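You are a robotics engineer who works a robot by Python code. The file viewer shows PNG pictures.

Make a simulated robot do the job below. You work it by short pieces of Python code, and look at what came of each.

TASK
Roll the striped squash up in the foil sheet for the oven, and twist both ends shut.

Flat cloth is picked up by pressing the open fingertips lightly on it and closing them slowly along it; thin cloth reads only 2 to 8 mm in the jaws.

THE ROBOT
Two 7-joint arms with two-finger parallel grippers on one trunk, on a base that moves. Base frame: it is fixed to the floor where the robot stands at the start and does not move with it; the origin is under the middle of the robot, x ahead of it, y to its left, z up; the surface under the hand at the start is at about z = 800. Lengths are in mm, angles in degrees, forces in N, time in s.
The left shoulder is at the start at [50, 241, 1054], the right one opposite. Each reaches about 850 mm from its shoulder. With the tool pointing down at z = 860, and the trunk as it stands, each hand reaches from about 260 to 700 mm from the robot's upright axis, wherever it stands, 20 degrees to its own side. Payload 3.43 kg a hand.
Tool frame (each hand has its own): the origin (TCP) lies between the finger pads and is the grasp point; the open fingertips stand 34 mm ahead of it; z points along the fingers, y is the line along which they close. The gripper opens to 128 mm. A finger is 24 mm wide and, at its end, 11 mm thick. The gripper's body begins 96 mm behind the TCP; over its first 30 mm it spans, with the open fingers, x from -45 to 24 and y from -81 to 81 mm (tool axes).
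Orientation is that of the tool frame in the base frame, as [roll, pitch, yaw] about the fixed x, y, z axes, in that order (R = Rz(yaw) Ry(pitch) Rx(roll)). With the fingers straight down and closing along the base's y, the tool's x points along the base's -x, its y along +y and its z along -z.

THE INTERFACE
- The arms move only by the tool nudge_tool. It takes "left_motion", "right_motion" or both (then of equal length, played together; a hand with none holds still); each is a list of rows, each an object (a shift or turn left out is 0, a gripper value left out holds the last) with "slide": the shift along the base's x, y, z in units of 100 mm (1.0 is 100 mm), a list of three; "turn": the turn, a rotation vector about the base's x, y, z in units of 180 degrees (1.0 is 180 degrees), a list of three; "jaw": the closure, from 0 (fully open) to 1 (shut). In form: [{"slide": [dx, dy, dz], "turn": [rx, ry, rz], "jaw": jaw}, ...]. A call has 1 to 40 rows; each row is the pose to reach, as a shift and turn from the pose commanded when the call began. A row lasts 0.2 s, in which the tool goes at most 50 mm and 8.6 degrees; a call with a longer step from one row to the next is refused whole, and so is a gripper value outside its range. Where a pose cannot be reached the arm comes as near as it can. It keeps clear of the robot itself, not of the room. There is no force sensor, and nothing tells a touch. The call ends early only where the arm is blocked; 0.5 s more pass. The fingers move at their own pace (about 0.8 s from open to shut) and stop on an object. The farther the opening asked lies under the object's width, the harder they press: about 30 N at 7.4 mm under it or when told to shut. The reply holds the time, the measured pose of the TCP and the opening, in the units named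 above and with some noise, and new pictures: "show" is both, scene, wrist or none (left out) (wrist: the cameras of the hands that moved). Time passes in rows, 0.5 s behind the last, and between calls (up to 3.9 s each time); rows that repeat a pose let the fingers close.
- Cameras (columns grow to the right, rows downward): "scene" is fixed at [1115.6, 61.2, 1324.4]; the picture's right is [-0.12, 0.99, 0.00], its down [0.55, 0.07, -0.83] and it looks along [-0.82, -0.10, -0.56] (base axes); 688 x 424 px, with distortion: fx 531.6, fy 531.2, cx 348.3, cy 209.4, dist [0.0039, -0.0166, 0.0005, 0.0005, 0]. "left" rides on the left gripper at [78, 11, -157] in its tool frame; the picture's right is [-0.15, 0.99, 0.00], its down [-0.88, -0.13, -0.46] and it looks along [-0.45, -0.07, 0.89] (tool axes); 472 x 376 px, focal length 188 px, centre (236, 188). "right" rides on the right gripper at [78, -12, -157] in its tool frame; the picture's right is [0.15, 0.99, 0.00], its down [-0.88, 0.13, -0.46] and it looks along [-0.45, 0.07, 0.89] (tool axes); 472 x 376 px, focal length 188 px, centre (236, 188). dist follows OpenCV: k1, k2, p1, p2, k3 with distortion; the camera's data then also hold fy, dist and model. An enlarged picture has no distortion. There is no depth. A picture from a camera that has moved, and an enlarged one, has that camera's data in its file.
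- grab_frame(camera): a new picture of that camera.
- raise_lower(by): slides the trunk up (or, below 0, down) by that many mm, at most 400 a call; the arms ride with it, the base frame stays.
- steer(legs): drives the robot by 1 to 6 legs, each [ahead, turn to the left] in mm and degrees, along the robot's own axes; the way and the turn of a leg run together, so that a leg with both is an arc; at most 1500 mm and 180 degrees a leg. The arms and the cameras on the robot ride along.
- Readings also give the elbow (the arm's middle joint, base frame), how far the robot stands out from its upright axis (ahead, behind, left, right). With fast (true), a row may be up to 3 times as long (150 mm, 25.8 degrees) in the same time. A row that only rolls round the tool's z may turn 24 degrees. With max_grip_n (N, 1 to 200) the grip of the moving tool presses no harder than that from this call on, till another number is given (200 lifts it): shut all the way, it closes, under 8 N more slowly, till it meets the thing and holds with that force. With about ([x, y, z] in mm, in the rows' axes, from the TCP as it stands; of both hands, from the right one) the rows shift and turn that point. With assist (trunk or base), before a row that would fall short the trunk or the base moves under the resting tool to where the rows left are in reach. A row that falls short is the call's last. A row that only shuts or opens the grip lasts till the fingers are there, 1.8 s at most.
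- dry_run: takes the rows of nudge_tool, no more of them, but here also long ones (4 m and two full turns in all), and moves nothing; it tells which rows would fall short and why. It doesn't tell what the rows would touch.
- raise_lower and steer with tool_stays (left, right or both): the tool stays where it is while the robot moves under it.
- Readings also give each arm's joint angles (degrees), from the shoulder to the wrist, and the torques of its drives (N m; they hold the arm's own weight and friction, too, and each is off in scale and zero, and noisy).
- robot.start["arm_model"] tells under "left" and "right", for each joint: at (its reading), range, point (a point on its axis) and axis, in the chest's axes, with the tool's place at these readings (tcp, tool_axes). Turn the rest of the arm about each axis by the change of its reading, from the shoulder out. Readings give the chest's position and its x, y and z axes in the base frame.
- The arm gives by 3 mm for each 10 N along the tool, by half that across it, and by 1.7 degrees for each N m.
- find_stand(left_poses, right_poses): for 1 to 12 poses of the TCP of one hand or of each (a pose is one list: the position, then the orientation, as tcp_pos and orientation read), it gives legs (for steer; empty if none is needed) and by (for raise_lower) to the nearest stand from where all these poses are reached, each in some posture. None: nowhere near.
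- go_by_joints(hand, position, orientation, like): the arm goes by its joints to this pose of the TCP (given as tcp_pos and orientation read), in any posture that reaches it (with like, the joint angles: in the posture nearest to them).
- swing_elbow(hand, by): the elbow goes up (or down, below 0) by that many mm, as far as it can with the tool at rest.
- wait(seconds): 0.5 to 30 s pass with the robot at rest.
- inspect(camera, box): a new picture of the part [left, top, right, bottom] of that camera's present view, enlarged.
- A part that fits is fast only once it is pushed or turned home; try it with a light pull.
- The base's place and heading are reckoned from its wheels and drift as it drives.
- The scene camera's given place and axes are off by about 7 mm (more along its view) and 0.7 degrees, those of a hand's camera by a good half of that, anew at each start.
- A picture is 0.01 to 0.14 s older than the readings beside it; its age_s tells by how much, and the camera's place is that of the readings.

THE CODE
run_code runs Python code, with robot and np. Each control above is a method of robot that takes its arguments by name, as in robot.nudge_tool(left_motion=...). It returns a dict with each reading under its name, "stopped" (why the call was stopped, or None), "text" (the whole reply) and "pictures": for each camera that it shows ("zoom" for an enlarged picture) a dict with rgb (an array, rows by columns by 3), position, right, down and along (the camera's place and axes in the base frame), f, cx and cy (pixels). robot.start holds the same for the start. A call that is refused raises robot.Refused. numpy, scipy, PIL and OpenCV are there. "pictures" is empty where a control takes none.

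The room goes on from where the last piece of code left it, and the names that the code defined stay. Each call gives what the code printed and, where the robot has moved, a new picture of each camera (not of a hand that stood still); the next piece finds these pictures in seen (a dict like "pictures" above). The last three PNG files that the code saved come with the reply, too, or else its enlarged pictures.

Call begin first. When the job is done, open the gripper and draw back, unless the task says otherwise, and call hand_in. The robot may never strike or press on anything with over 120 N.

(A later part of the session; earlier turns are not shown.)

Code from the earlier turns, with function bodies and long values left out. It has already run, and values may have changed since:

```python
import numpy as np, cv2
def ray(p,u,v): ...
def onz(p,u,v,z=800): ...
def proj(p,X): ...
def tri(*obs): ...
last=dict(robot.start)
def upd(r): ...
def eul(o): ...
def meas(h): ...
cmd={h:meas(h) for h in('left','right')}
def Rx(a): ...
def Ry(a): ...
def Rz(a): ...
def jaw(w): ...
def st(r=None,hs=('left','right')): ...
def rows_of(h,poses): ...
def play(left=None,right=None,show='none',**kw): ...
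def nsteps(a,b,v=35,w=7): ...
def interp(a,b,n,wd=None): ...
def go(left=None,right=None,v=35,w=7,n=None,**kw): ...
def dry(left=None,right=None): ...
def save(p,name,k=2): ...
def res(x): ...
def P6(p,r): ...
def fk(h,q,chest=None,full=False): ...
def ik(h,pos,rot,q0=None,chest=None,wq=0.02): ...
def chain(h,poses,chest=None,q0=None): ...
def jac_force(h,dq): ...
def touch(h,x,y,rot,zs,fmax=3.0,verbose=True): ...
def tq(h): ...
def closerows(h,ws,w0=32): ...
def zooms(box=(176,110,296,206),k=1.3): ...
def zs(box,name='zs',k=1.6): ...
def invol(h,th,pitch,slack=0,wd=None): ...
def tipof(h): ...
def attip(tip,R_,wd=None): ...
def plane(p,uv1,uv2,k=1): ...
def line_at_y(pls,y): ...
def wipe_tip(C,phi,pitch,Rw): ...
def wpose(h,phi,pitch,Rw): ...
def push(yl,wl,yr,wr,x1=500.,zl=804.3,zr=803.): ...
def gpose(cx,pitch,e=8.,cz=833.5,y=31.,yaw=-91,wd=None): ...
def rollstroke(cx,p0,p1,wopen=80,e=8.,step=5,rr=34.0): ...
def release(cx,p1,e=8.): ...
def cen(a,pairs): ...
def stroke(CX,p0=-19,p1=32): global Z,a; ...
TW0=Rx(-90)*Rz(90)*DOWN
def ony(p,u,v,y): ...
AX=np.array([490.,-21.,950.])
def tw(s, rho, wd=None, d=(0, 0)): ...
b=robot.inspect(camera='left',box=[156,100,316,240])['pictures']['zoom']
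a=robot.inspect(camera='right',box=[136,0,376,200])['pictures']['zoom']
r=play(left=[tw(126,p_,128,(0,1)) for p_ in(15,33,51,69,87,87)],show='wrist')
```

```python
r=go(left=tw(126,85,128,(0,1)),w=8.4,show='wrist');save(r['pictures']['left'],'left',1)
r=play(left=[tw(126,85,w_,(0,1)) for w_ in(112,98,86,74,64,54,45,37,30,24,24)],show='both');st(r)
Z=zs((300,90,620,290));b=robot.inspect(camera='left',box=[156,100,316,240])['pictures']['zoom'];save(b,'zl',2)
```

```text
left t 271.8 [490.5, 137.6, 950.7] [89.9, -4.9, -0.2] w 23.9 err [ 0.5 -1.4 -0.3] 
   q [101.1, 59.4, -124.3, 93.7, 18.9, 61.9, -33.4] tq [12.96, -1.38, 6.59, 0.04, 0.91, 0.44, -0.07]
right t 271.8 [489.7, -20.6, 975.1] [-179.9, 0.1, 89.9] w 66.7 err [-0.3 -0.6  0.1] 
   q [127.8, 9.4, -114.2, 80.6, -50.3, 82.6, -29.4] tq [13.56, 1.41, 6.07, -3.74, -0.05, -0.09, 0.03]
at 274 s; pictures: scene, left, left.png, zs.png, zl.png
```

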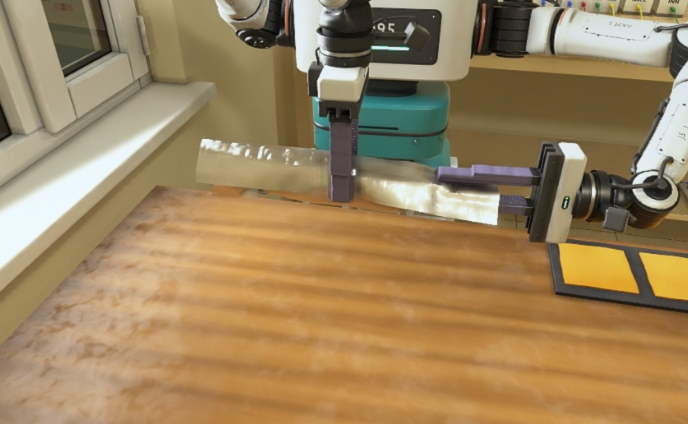

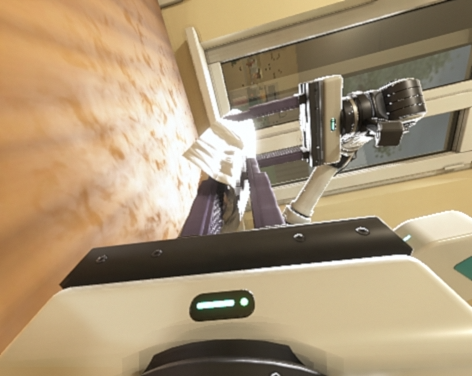

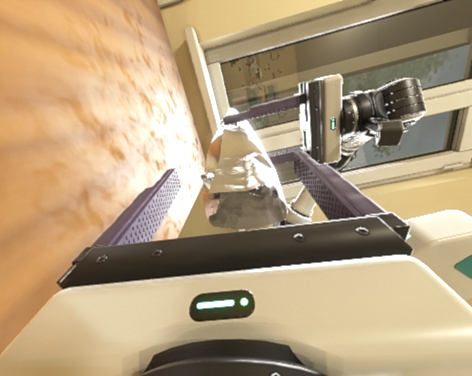

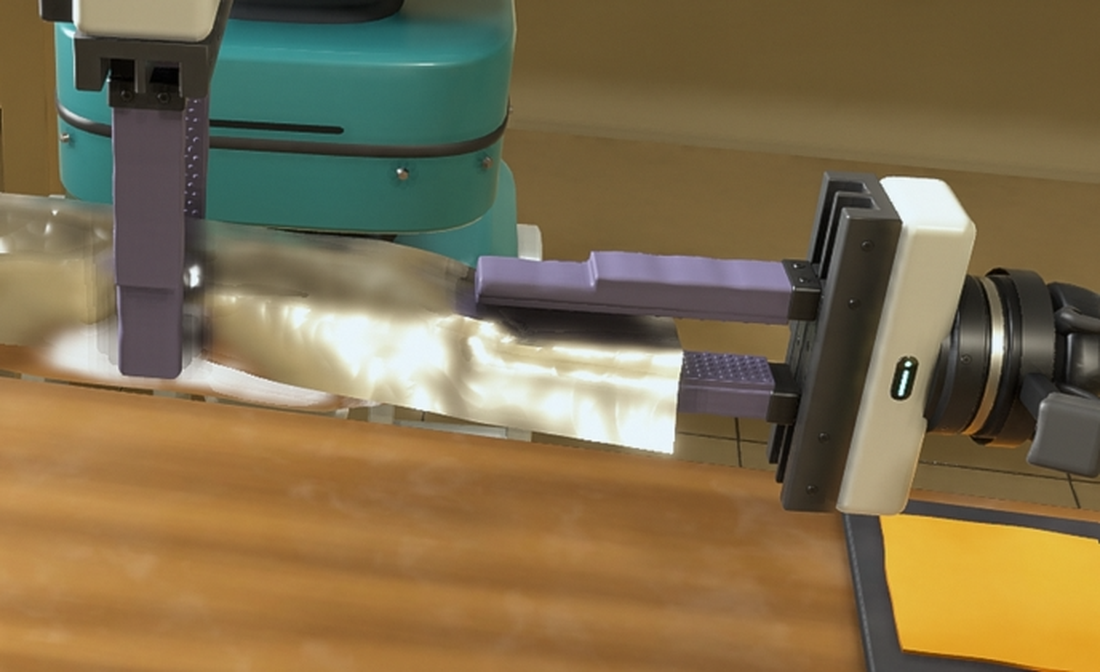

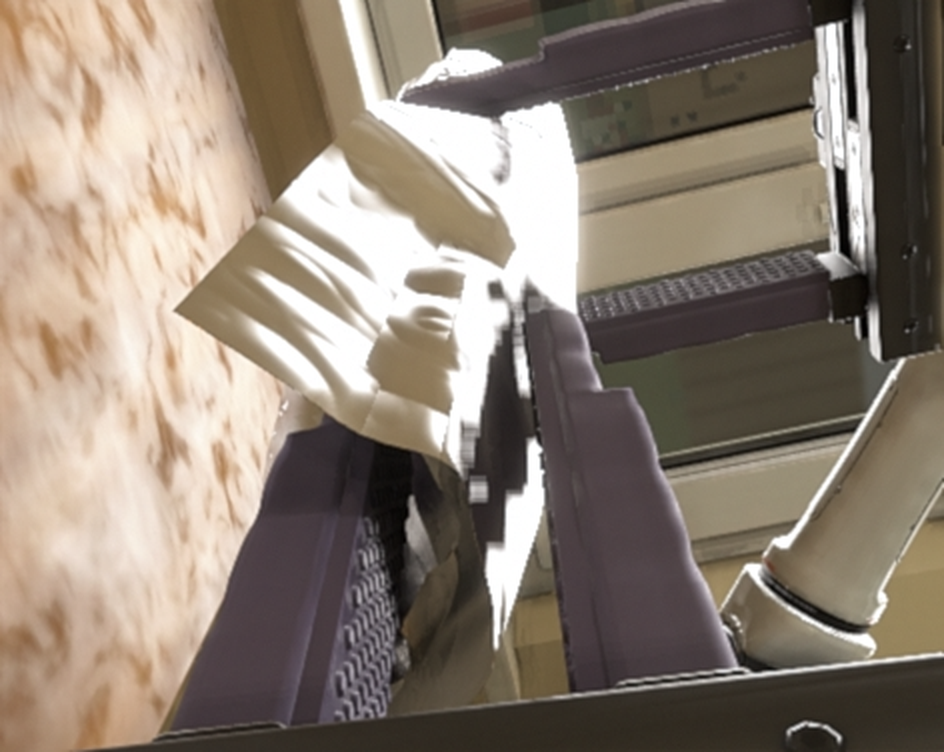

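```python
r=play(left=[tw(126,85,w_,(0,1)) for w_ in(60,100,128)])
r=go(left=tw(140,8,128,(0,0)),w=8.4,show='wrist');b=robot.inspect(camera='left',box=[156,100,316,240])['pictures']['zoom'];save(b,'zl0',1.5)
r=play(left=[tw(140,8,w_) for w_ in(112,98,86,74,64,54,45,37,30,23,16,10,5,0,0)],max_grip_n=20,show='both');st(r)
Z=zs((300,90,620,290));b=robot.inspect(camera='left',box=[156,100,316,240])['pictures']['zoom'];save(b,'zl',2)
```

```text
left t 290.8 [491.1, 152.7, 952.1] [88.3, -82.0, 1.5] w 2.2 err [ 1.1 -0.3  2.1] 
   q [87.8, 63.4, -106.2, 92.4, 8.2, 62.5, -102.7] tq [11.98, 0.27, 6.71, 0.29, 0.99, 0.22, -0.08]
right t 290.8 [489.8, -20.4, 975.1] [-179.9, 0.2, 89.7] w 66.7 err [-0.2 -0.4  0.1] 
   q [127.7, 9.3, -114.3, 80.7, -50.4, 82.5, -29.3] tq [13.67, 1.26, 5.89, -3.61, -0.07, 0.11, -0.03]
at 291 s; pictures: scene, left, zl0.png, zs.png, zl.png
```

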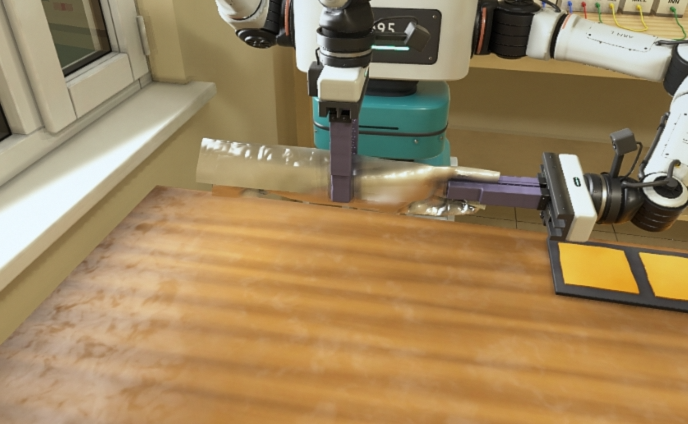

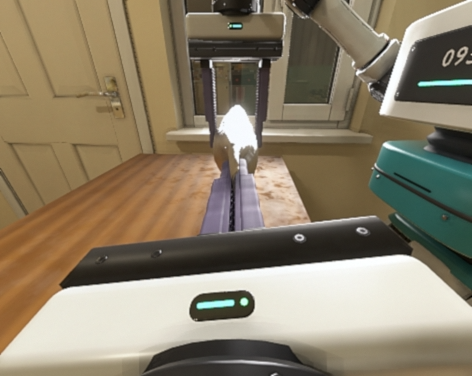

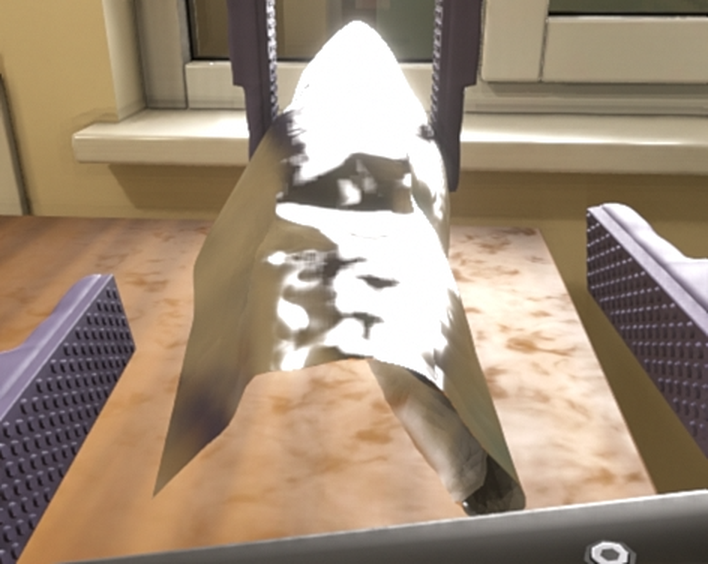

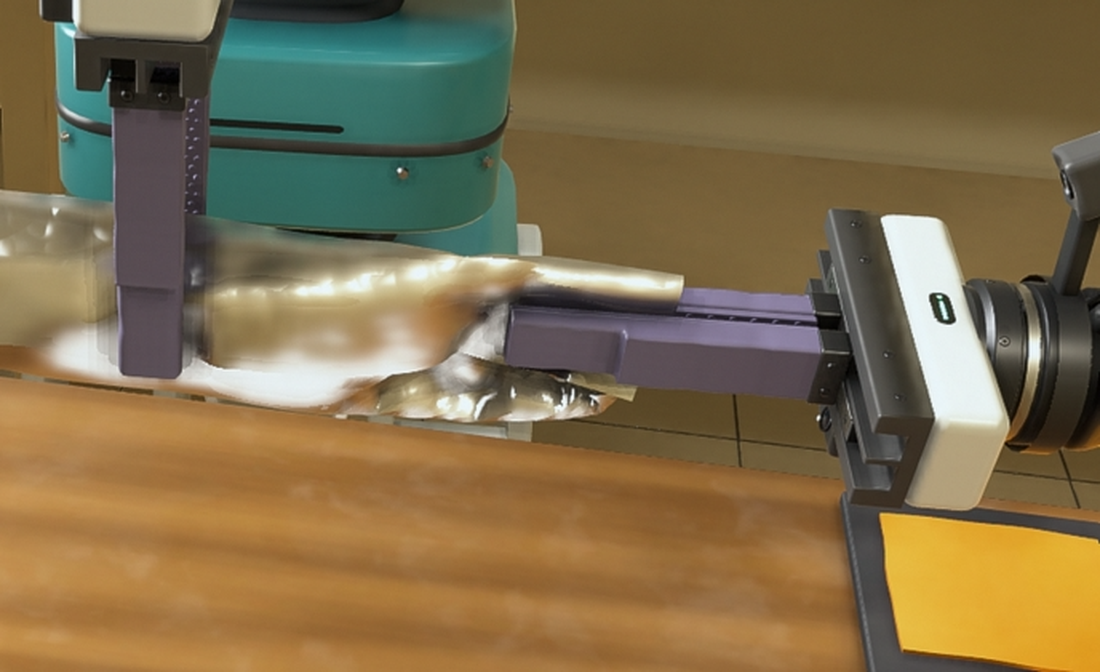

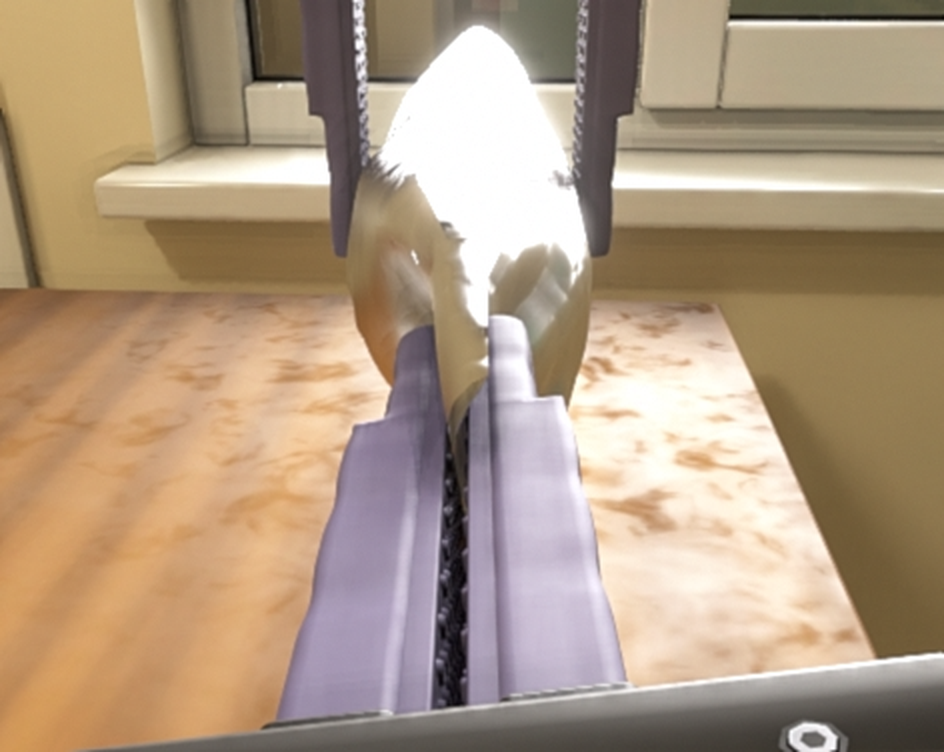

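```python
def onx(p,u,v,x):
    o,d=ray(p,u,v);return o+d*(x-o[0])/d[0]
for uv in[(470,421),(590,415),(633,398),(600,266),(683,277),(510,335),(300,407)]:print(uv,onx(Z,uv[0]/1.6,uv[1]/1.6,488),onx(Z,uv[0]/1.6,uv[1]/1.6,502))
r=play(left=[tw(140,8,w_) for w_ in(15,30,50,60)])
r=go(left=tw(138,8,60,(-2,-22)),v=8,show='wrist');b=robot.inspect(camera='left',box=[156,100,316,240])['pictures']['zoom'];save(b,'zl0',1.5)
r=play(left=[tw(138,8,w_,(-2,-22)) for w_ in(48,38,30,23,16,10,5,0,0)],max_grip_n=20,show='both');st(r)
Z=zs((300,90,620,290));b=robot.inspect(camera='left',box=[156,100,316,240])['pictures']['zoom'];save(b,'zl',2)
```

```text
(470, 421) [488.  108.2 899.3] [502.  107.1 908.8]
(590, 415) [488.  156.8 906.5] [502.  154.6 915.8]
(633, 398) [488.  172.9 916.3] [502.  170.4 925.4]
(600, 266) [488.  151.7 976.9] [502.  149.6 984.7]
(683, 277) [488.  184.  974.2] [502.  181.2 982. ]
(510, 335) [488.  120.3 942.7] [502.  118.9 951.2]
(300, 407) [488.   36.8 900.5] [502.   37.3 909.9]
left t 299.8 [488.7, 152.0, 927.8] [91.7, -82.2, -2.0] w 1.8 err [ 0.7  1.  -0.2] 
   q [84.7, 62.6, -105.8, 91.6, 7.7, 62.5, -105.2] tq [12.33, 1.37, 6.72, 0.79, 1.03, 0.24, -0.04]
right t 299.8 [489.7, -20.5, 975.0] [-180.0, 0.2, 89.8] w 66.7 err [-0.3 -0.5  0. ] 
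   q [127.7, 9.4, -114.3, 80.7, -50.4, 82.5, -29.4] tq [13.66, 1.19, 6.07, -3.65, -0.06, 0.02, 0.0]
at 302 s; pictures: scene, left, zl0.png, zs.png, zl.png
```

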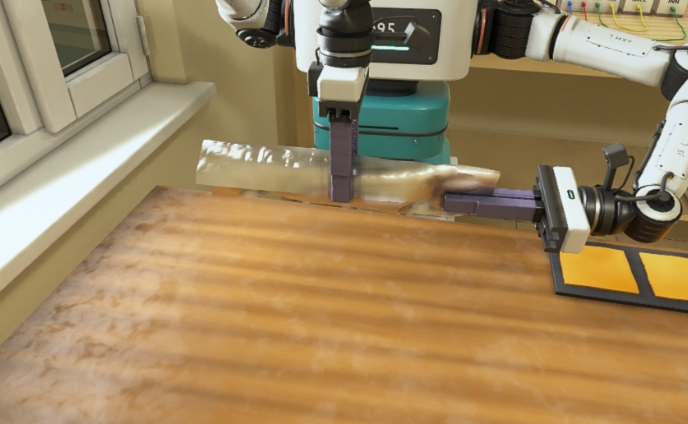

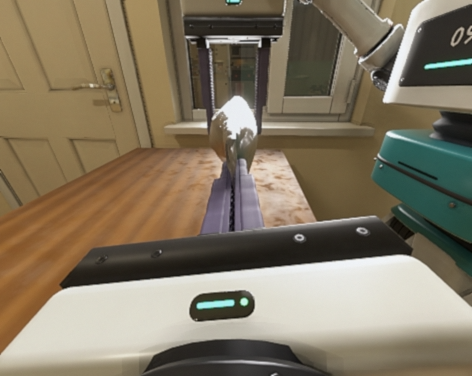

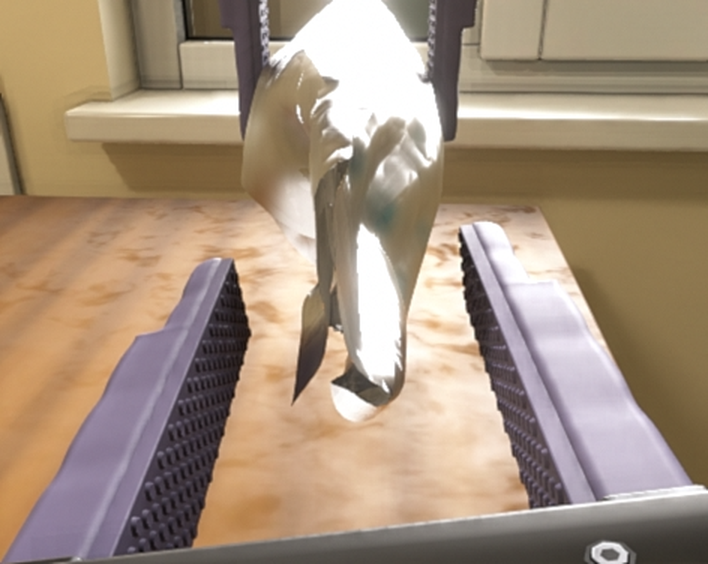

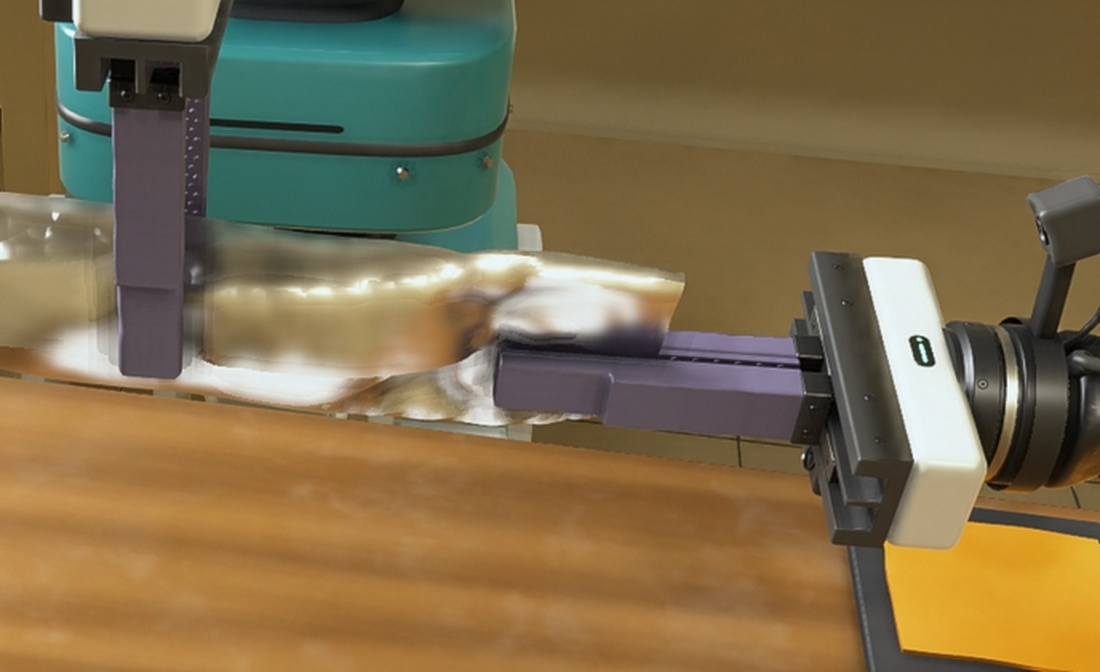

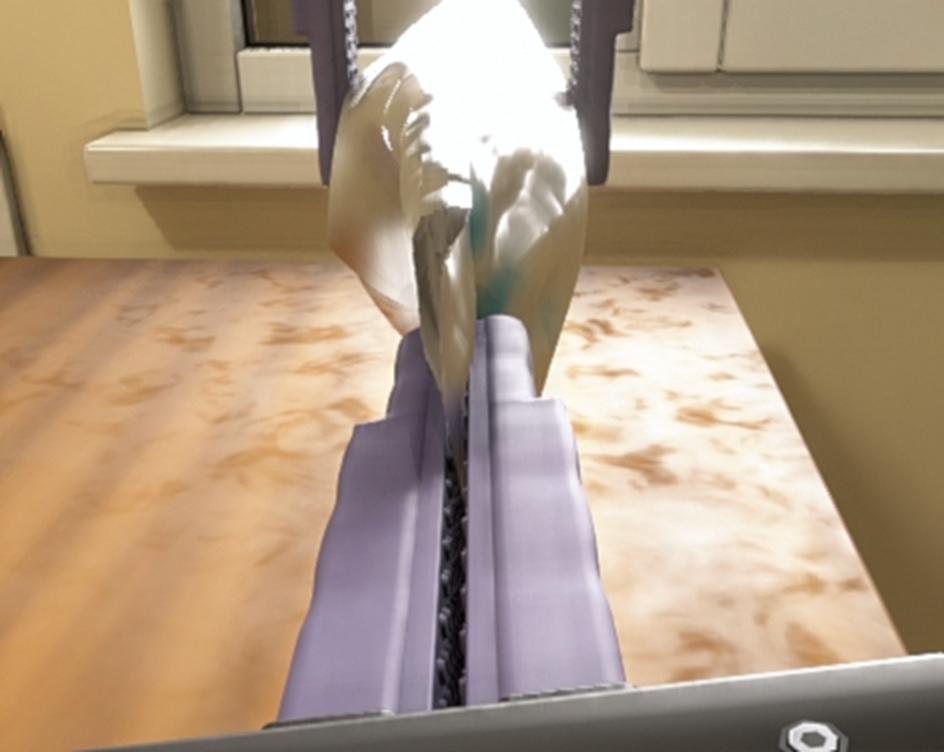

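```python
TR0=tq('right')
def wrench(h,dq):
    _,_,pts,axs=fk(h,last[h+'_joint angles'],full=True);p=meas(h)[0]
    J=np.array([np.cross(axs[i],(p-pts[i])/1000) for i in range(7)]);W=np.array([.3,.3,.5,.5,3,3,3])
    return -np.linalg.lstsq(J*W[:,None],np.array(dq)*W,rcond=None)[0]
def twist(a0,a1,show='none'):
    n=int(np.ceil(abs(a1[1]-a0[1])/8.2));a0=np.array(a0,float);a1=np.array(a1,float)
    rows=[]
    for k in range(1,n+1):
        x=a0+(a1-a0)*k/n;rows.append(tw(x[0],x[1],None,(x[2],x[3])))
    r=play(left=rows,show=show)
    print(a1,'left',last['left_tcp_pos'],'err',meas('left')[0]-cmd['left'][0],'w',last['left_width'],'j7',last['left_joint angles'][6],'tq7',last['left_joint torques'][6],'| force on holder',wrench('right',tq('right')-TR0),last['right_tcp_pos'],last['right_width'])
    return r
r=twist((138,8,-2,-22),(136,53,-1,-16))
r=twist((136,53,-1,-16),(132,98,0,-10),'both')
Z=zs((300,90,620,290));b=robot.inspect(camera='left',box=[156,80,316,220])['pictures']['zoom'];save(b,'zl',2)
```

```text
[136.  53.  -1. -16.] left [489.0, 146.7, 935.2] err [ 0.  -2.3  1.2] w 1.8 j7 -64.2 tq7 -0.06 | force on holder [ 1.2  1.5 -0.2] [489.9, -20.3, 975.0] 66.7
[132.  98.   0. -10.] left [490.2, 144.0, 939.2] err [ 0.2 -1.  -0.8] w 1.8 j7 -21.3 tq7 -0.1 | force on holder [0.7 1.5 0.7] [489.8, -20.3, 975.0] 66.7
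at 310 s; pictures: scene, left, zs.png, zl.png
```

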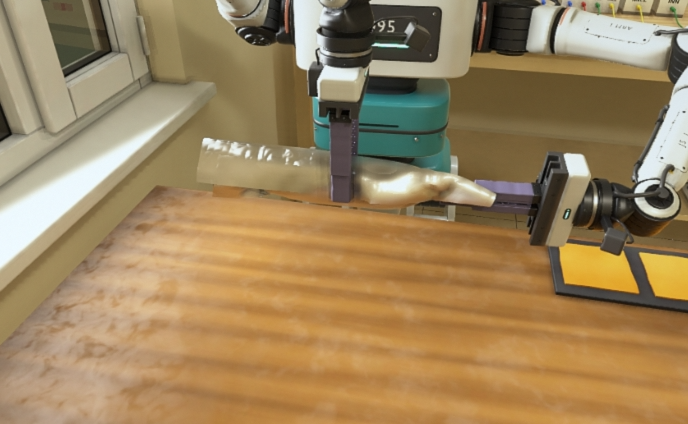

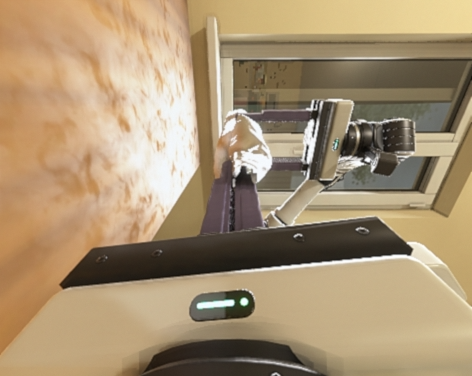

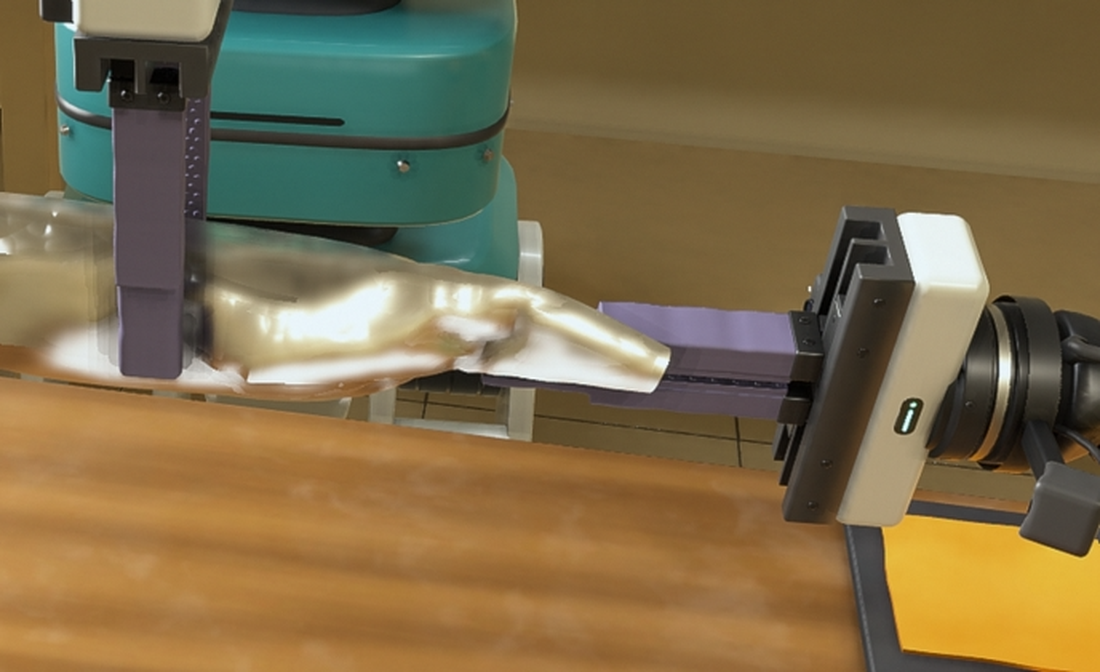

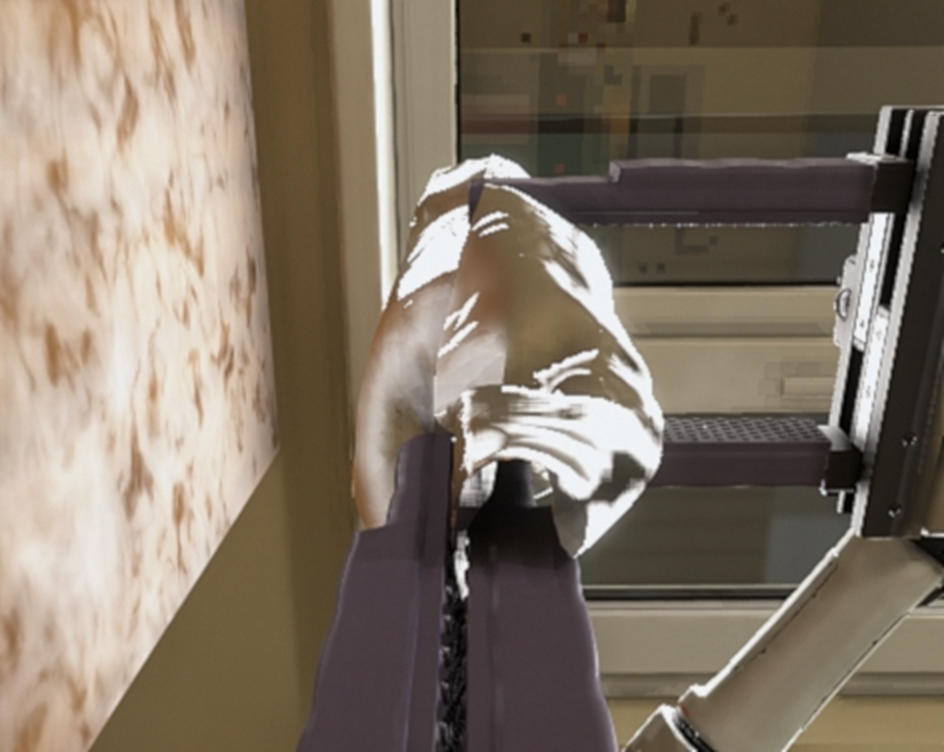

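```python
r=twist((132,98,0,-10),(129,143,0,-8))
r=twist((129,143,0,-8),(126,188,0,-7),'both')
Z=zs((300,90,620,290));b=robot.inspect(camera='left',box=[156,80,316,220])['pictures']['zoom'];save(b,'zl',2)
a=robot.inspect(camera='right',box=[136,0,376,200])['pictures']['zoom'];save(a,'zr',1.5)
```

```text
[129. 143.   0.  -8.] left [489.6, 139.3, 942.5] err [-0.4 -2.7  0.5] w 1.8 j7 22.9 tq7 0.01 | force on holder [0.7 2.  0.1] [489.0, -21.0, 975.2] 66.7
[126. 188.   0.  -7.] left [492.2, 137.2, 944.3] err [ 2.2 -1.8  1.3] w 1.9 j7 67.5 tq7 -0.02 | force on holder [0.6 2.9 0. ] [489.3, -20.7, 974.9] 66.7
at 314 s; pictures: scene, left, zs.png, zl.png, zr.png
```

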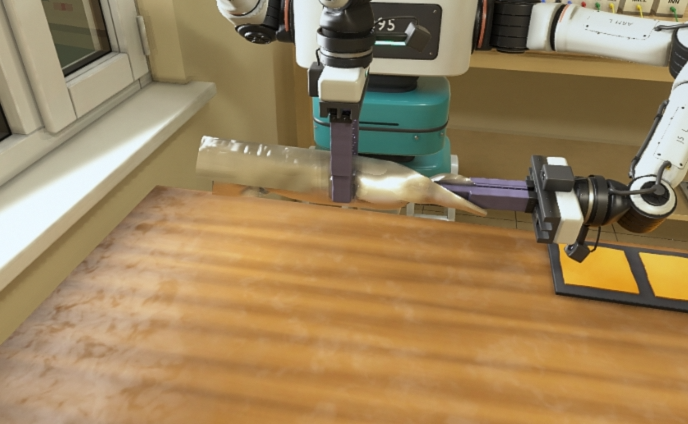

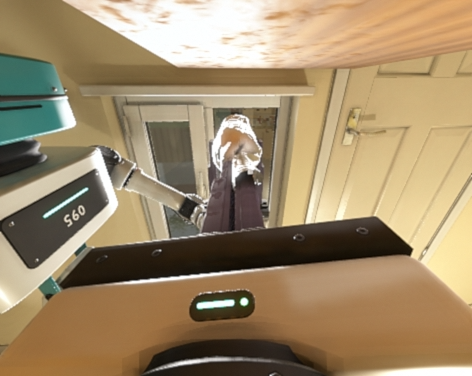

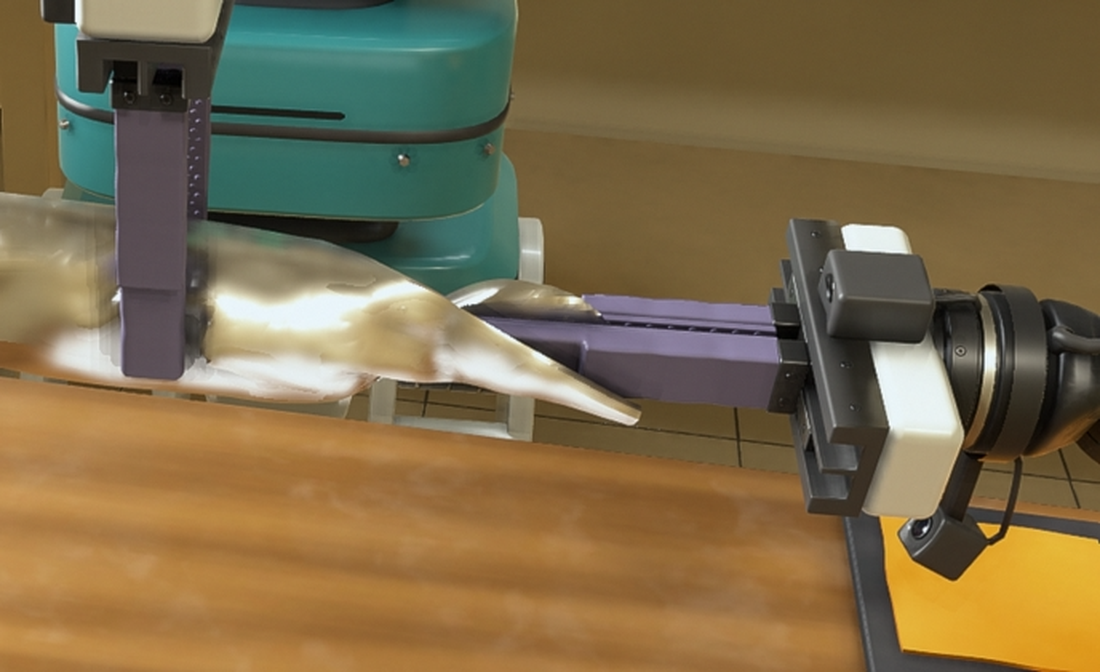

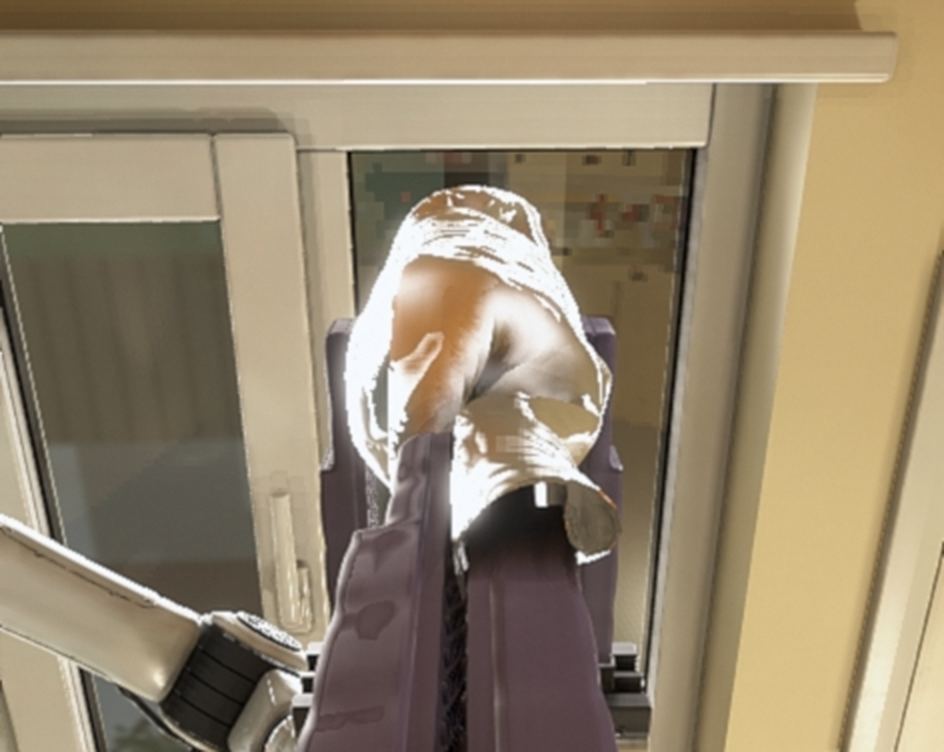

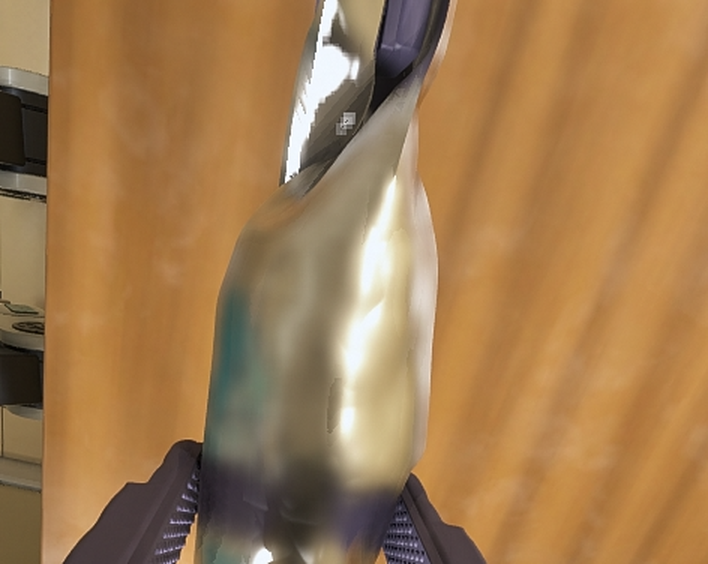

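```python
r=twist((126,188,0,-7),(122,235,0,-6))
r=twist((122,235,0,-6),(118,282,0,-6),'both')
Z=zs((300,90,620,290));b=robot.inspect(camera='left',box=[156,80,316,220])['pictures']['zoom'];save(b,'zl',2)
a=robot.inspect(camera='right',box=[136,0,376,200])['pictures']['zoom'];save(a,'zr',1.5)
```

```text
[122. 235.   0.  -6.] left [491.3, 133.3, 943.7] err [ 1.3 -1.7 -0.3] w 2.2 j7 114.5 tq7 0.1 | force on holder [ 0.1  2.6 -0.2] [489.3, -20.5, 974.8] 66.7
[118. 282.   0.  -6.] left [491.3, 130.5, 945.7] err [ 1.3 -0.5  1.7] w 2.0 j7 158.1 tq7 0.01 | force on holder [-0.4  2.2 -0.7] [488.9, -20.6, 974.7] 66.7
at 317 s; pictures: scene, left, zs.png, zl.png, zr.png
```

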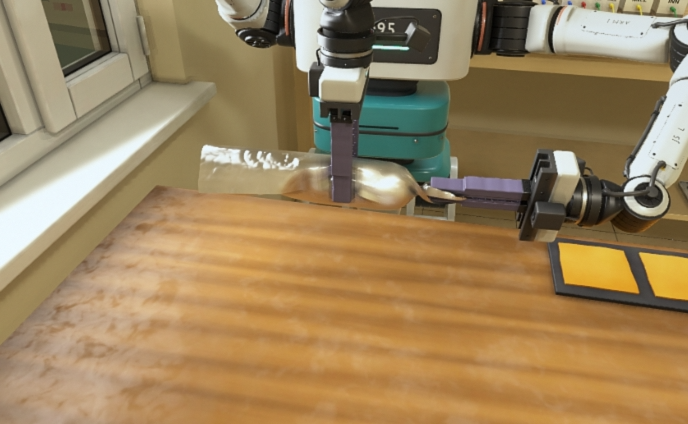

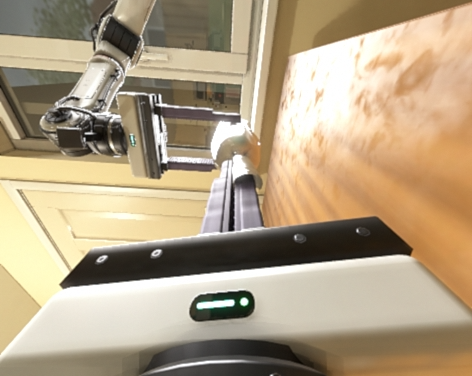

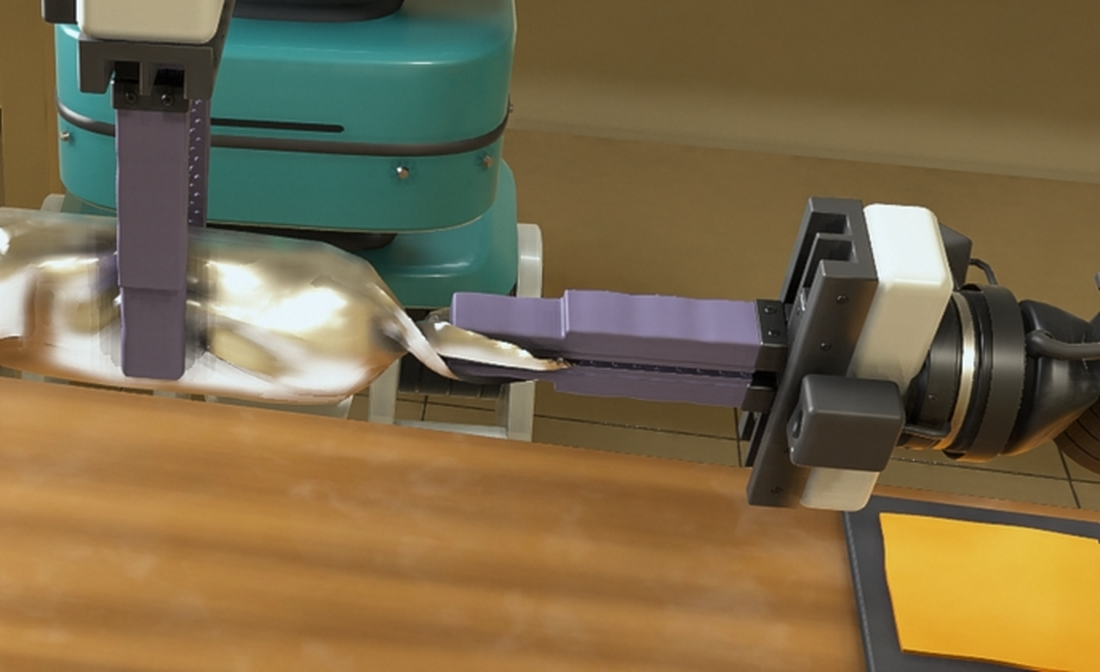

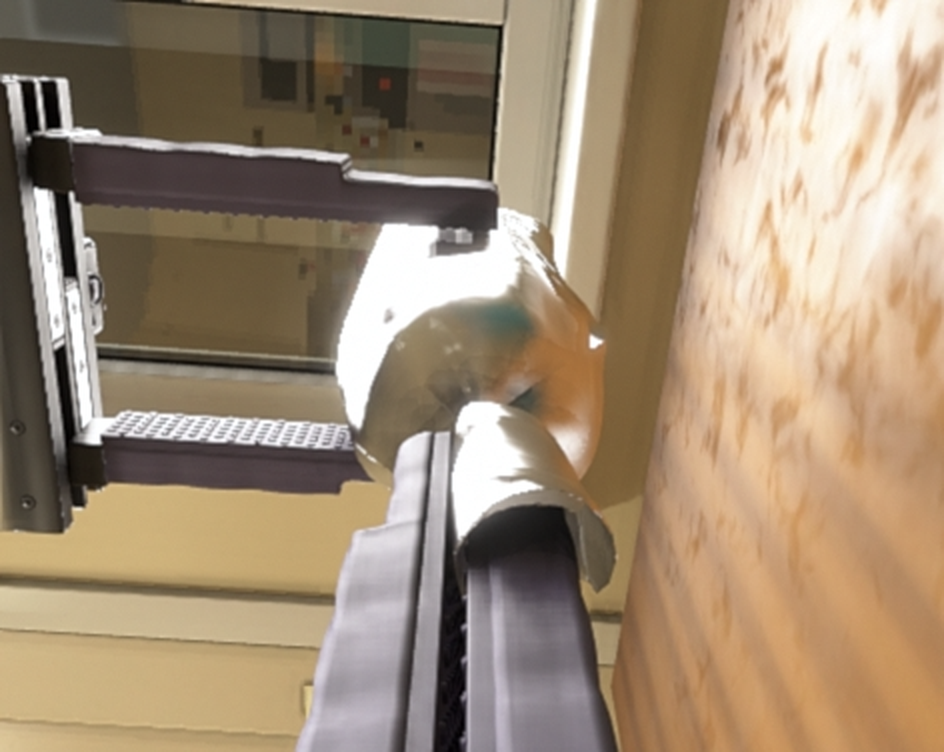

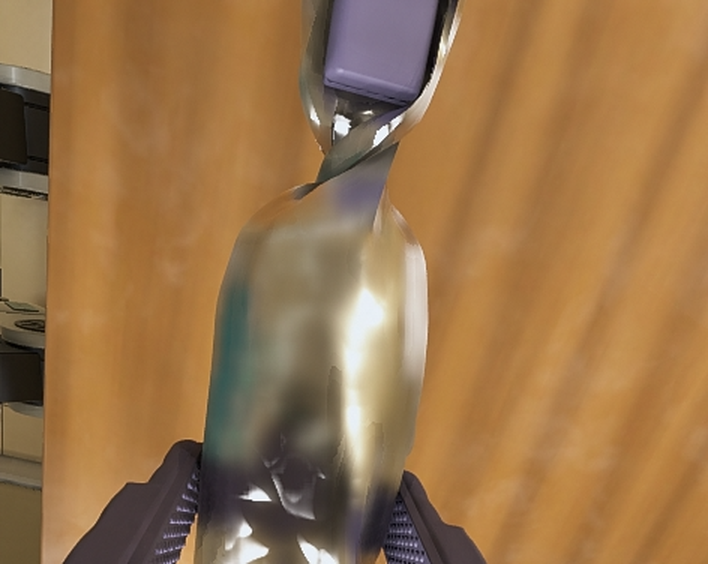

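```python
r=play(left=[tw(118,282,w_,(0,-6)) for w_ in(8,9,9)])
r=go(left=tw(135,276,9,(0,-6)),v=5,w=2)
r=go(left=tw(205,276,9,(0,-6)),v=10,show='both');st(r)
Z=zs((290,130,510,266));b=robot.inspect(camera='left',box=[186,90,306,190])['pictures']['zoom'];save(b,'zl',2)
a=robot.inspect(camera='right',box=[176,0,356,150])['pictures']['zoom'];save(a,'zr',1.5)
```

```text
left t 322.0 [490.8, 218.0, 944.2] [-89.8, -6.3, 179.9] w 7.6 err [0.8 0.  0.2] 
   q [101.4, 64.2, -127.2, 84.8, 15.9, 74.9, 159.0] tq [11.52, -2.34, 6.37, -0.57, 1.02, 0.5, -0.13]
right t 322.0 [488.9, -21.5, 974.9] [-180.0, 0.2, 90.2] w 66.7 err [-1.1 -1.5 -0.1] 
   q [127.6, 9.4, -114.1, 80.7, -50.5, 82.6, -29.7] tq [13.53, 1.26, 6.08, -3.83, -0.05, -0.09, 0.02]
at 325 s; pictures: scene, left, zs.png, zl.png, zr.png
```

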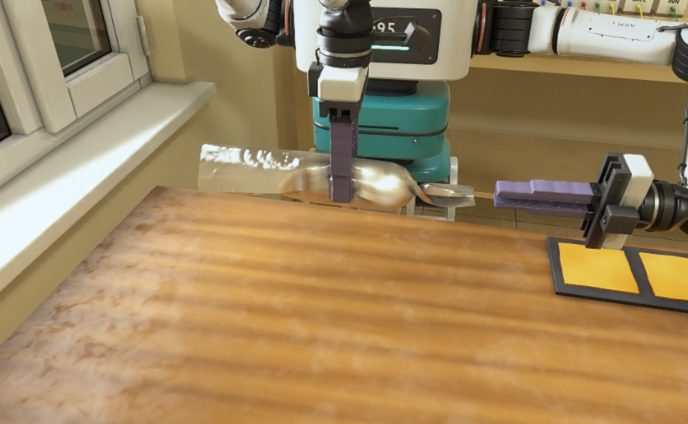

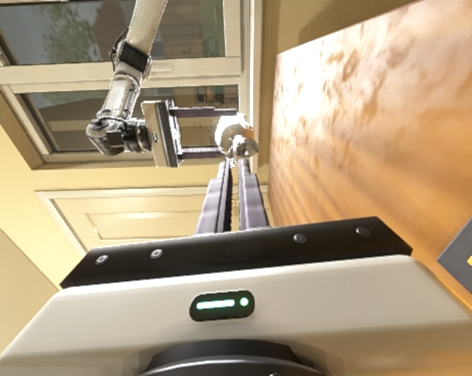

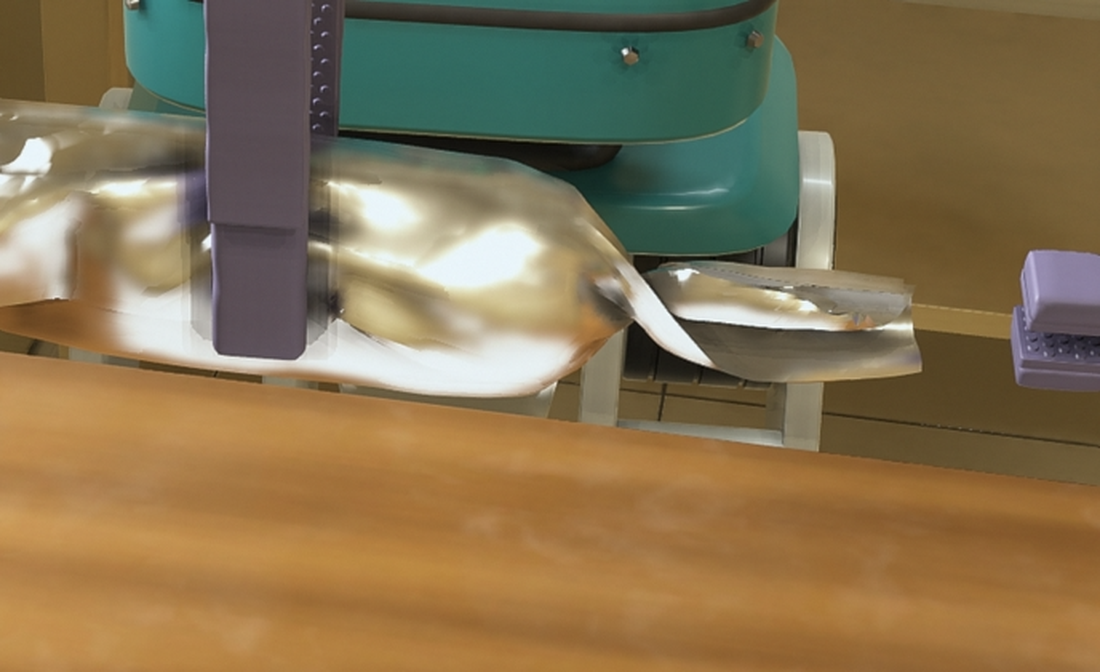

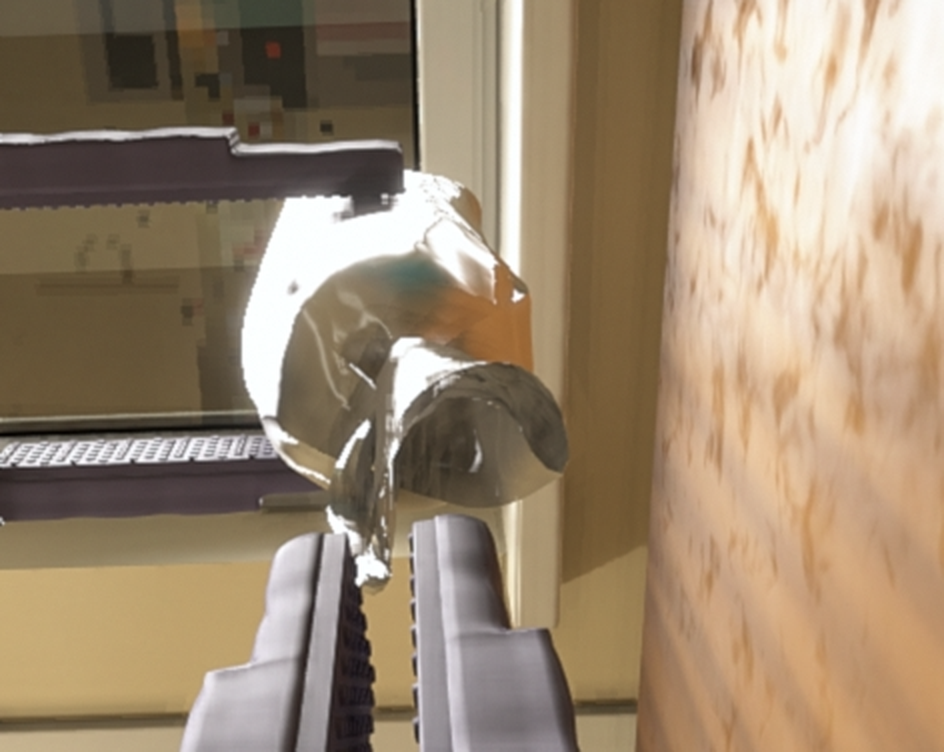

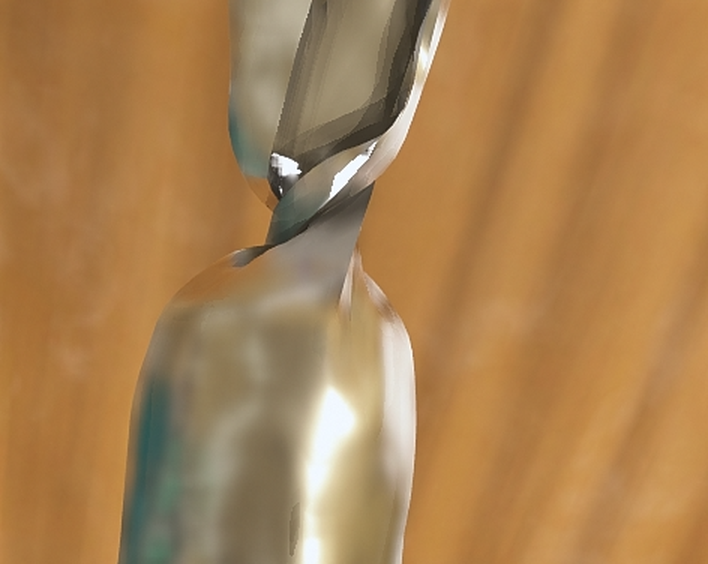

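```python
print('tail end',onx(Z,912/1.6,290/1.6,490),onx(Z,920/1.6,370/1.6,490),'neck',onx(Z,635/1.6,295/1.6,490))
for uv in[(372,588),(565,450),(490,365),(335,515),(400,420)]:print(uv,ony(b,uv[0]/2,uv[1]/2,150))
def roll_to(s,r0,r1,wd,d):
    n=int(np.ceil(abs(r1-r0)/22.));return play(left=[tw(s,r0+(r1-r0)*k/n,wd,d) for k in range(1,n+1)])
r=roll_to(205,276,186,70,(0,-6));r=roll_to(205,186,96,70,(0,-6));st(r,['left'])
r=go(left=tw(128,96,70,(0,-9)),v=20,show='both');st(r,['left'])
Z=zs((290,130,510,266));b=robot.inspect(camera='left',box=[166,100,306,220])['pictures']['zoom'];save(b,'zl',2)
```

```text
tail end [490.  153.1 947.9] [490.  158.6 922.2] neck [490.   78.6 940.6]
(372, 588) [498.2 150.  949.6]
(565, 450) [475.7 150.  917.3]
(490, 365) [461.6 150.  929.3]
(335, 515) [485.2 150.  955.1]
(400, 420) [469.8 150.  943.7]
left t 333.2 [491.9, 219.1, 944.9] [89.9, 5.8, -0.1] w 69.4 err [1.9 1.1 0.9] 
   q [77.4, 67.6, -94.0, 84.4, 1.6, 73.5, -11.0] tq [12.12, 1.58, 6.61, 0.41, 1.08, 0.22, -0.04]
left t 334.7 [489.5, 141.3, 942.4] [89.9, 6.2, -0.2] w 69.4 err [-0.5  0.3  1.4] 
   q [75.9, 62.7, -92.5, 92.7, 1.3, 60.3, -10.9] tq [11.88, 1.97, 7.25, 1.13, 1.01, 0.14, -0.1]
at 337 s; pictures: scene, left, zs.png, zl.png
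```

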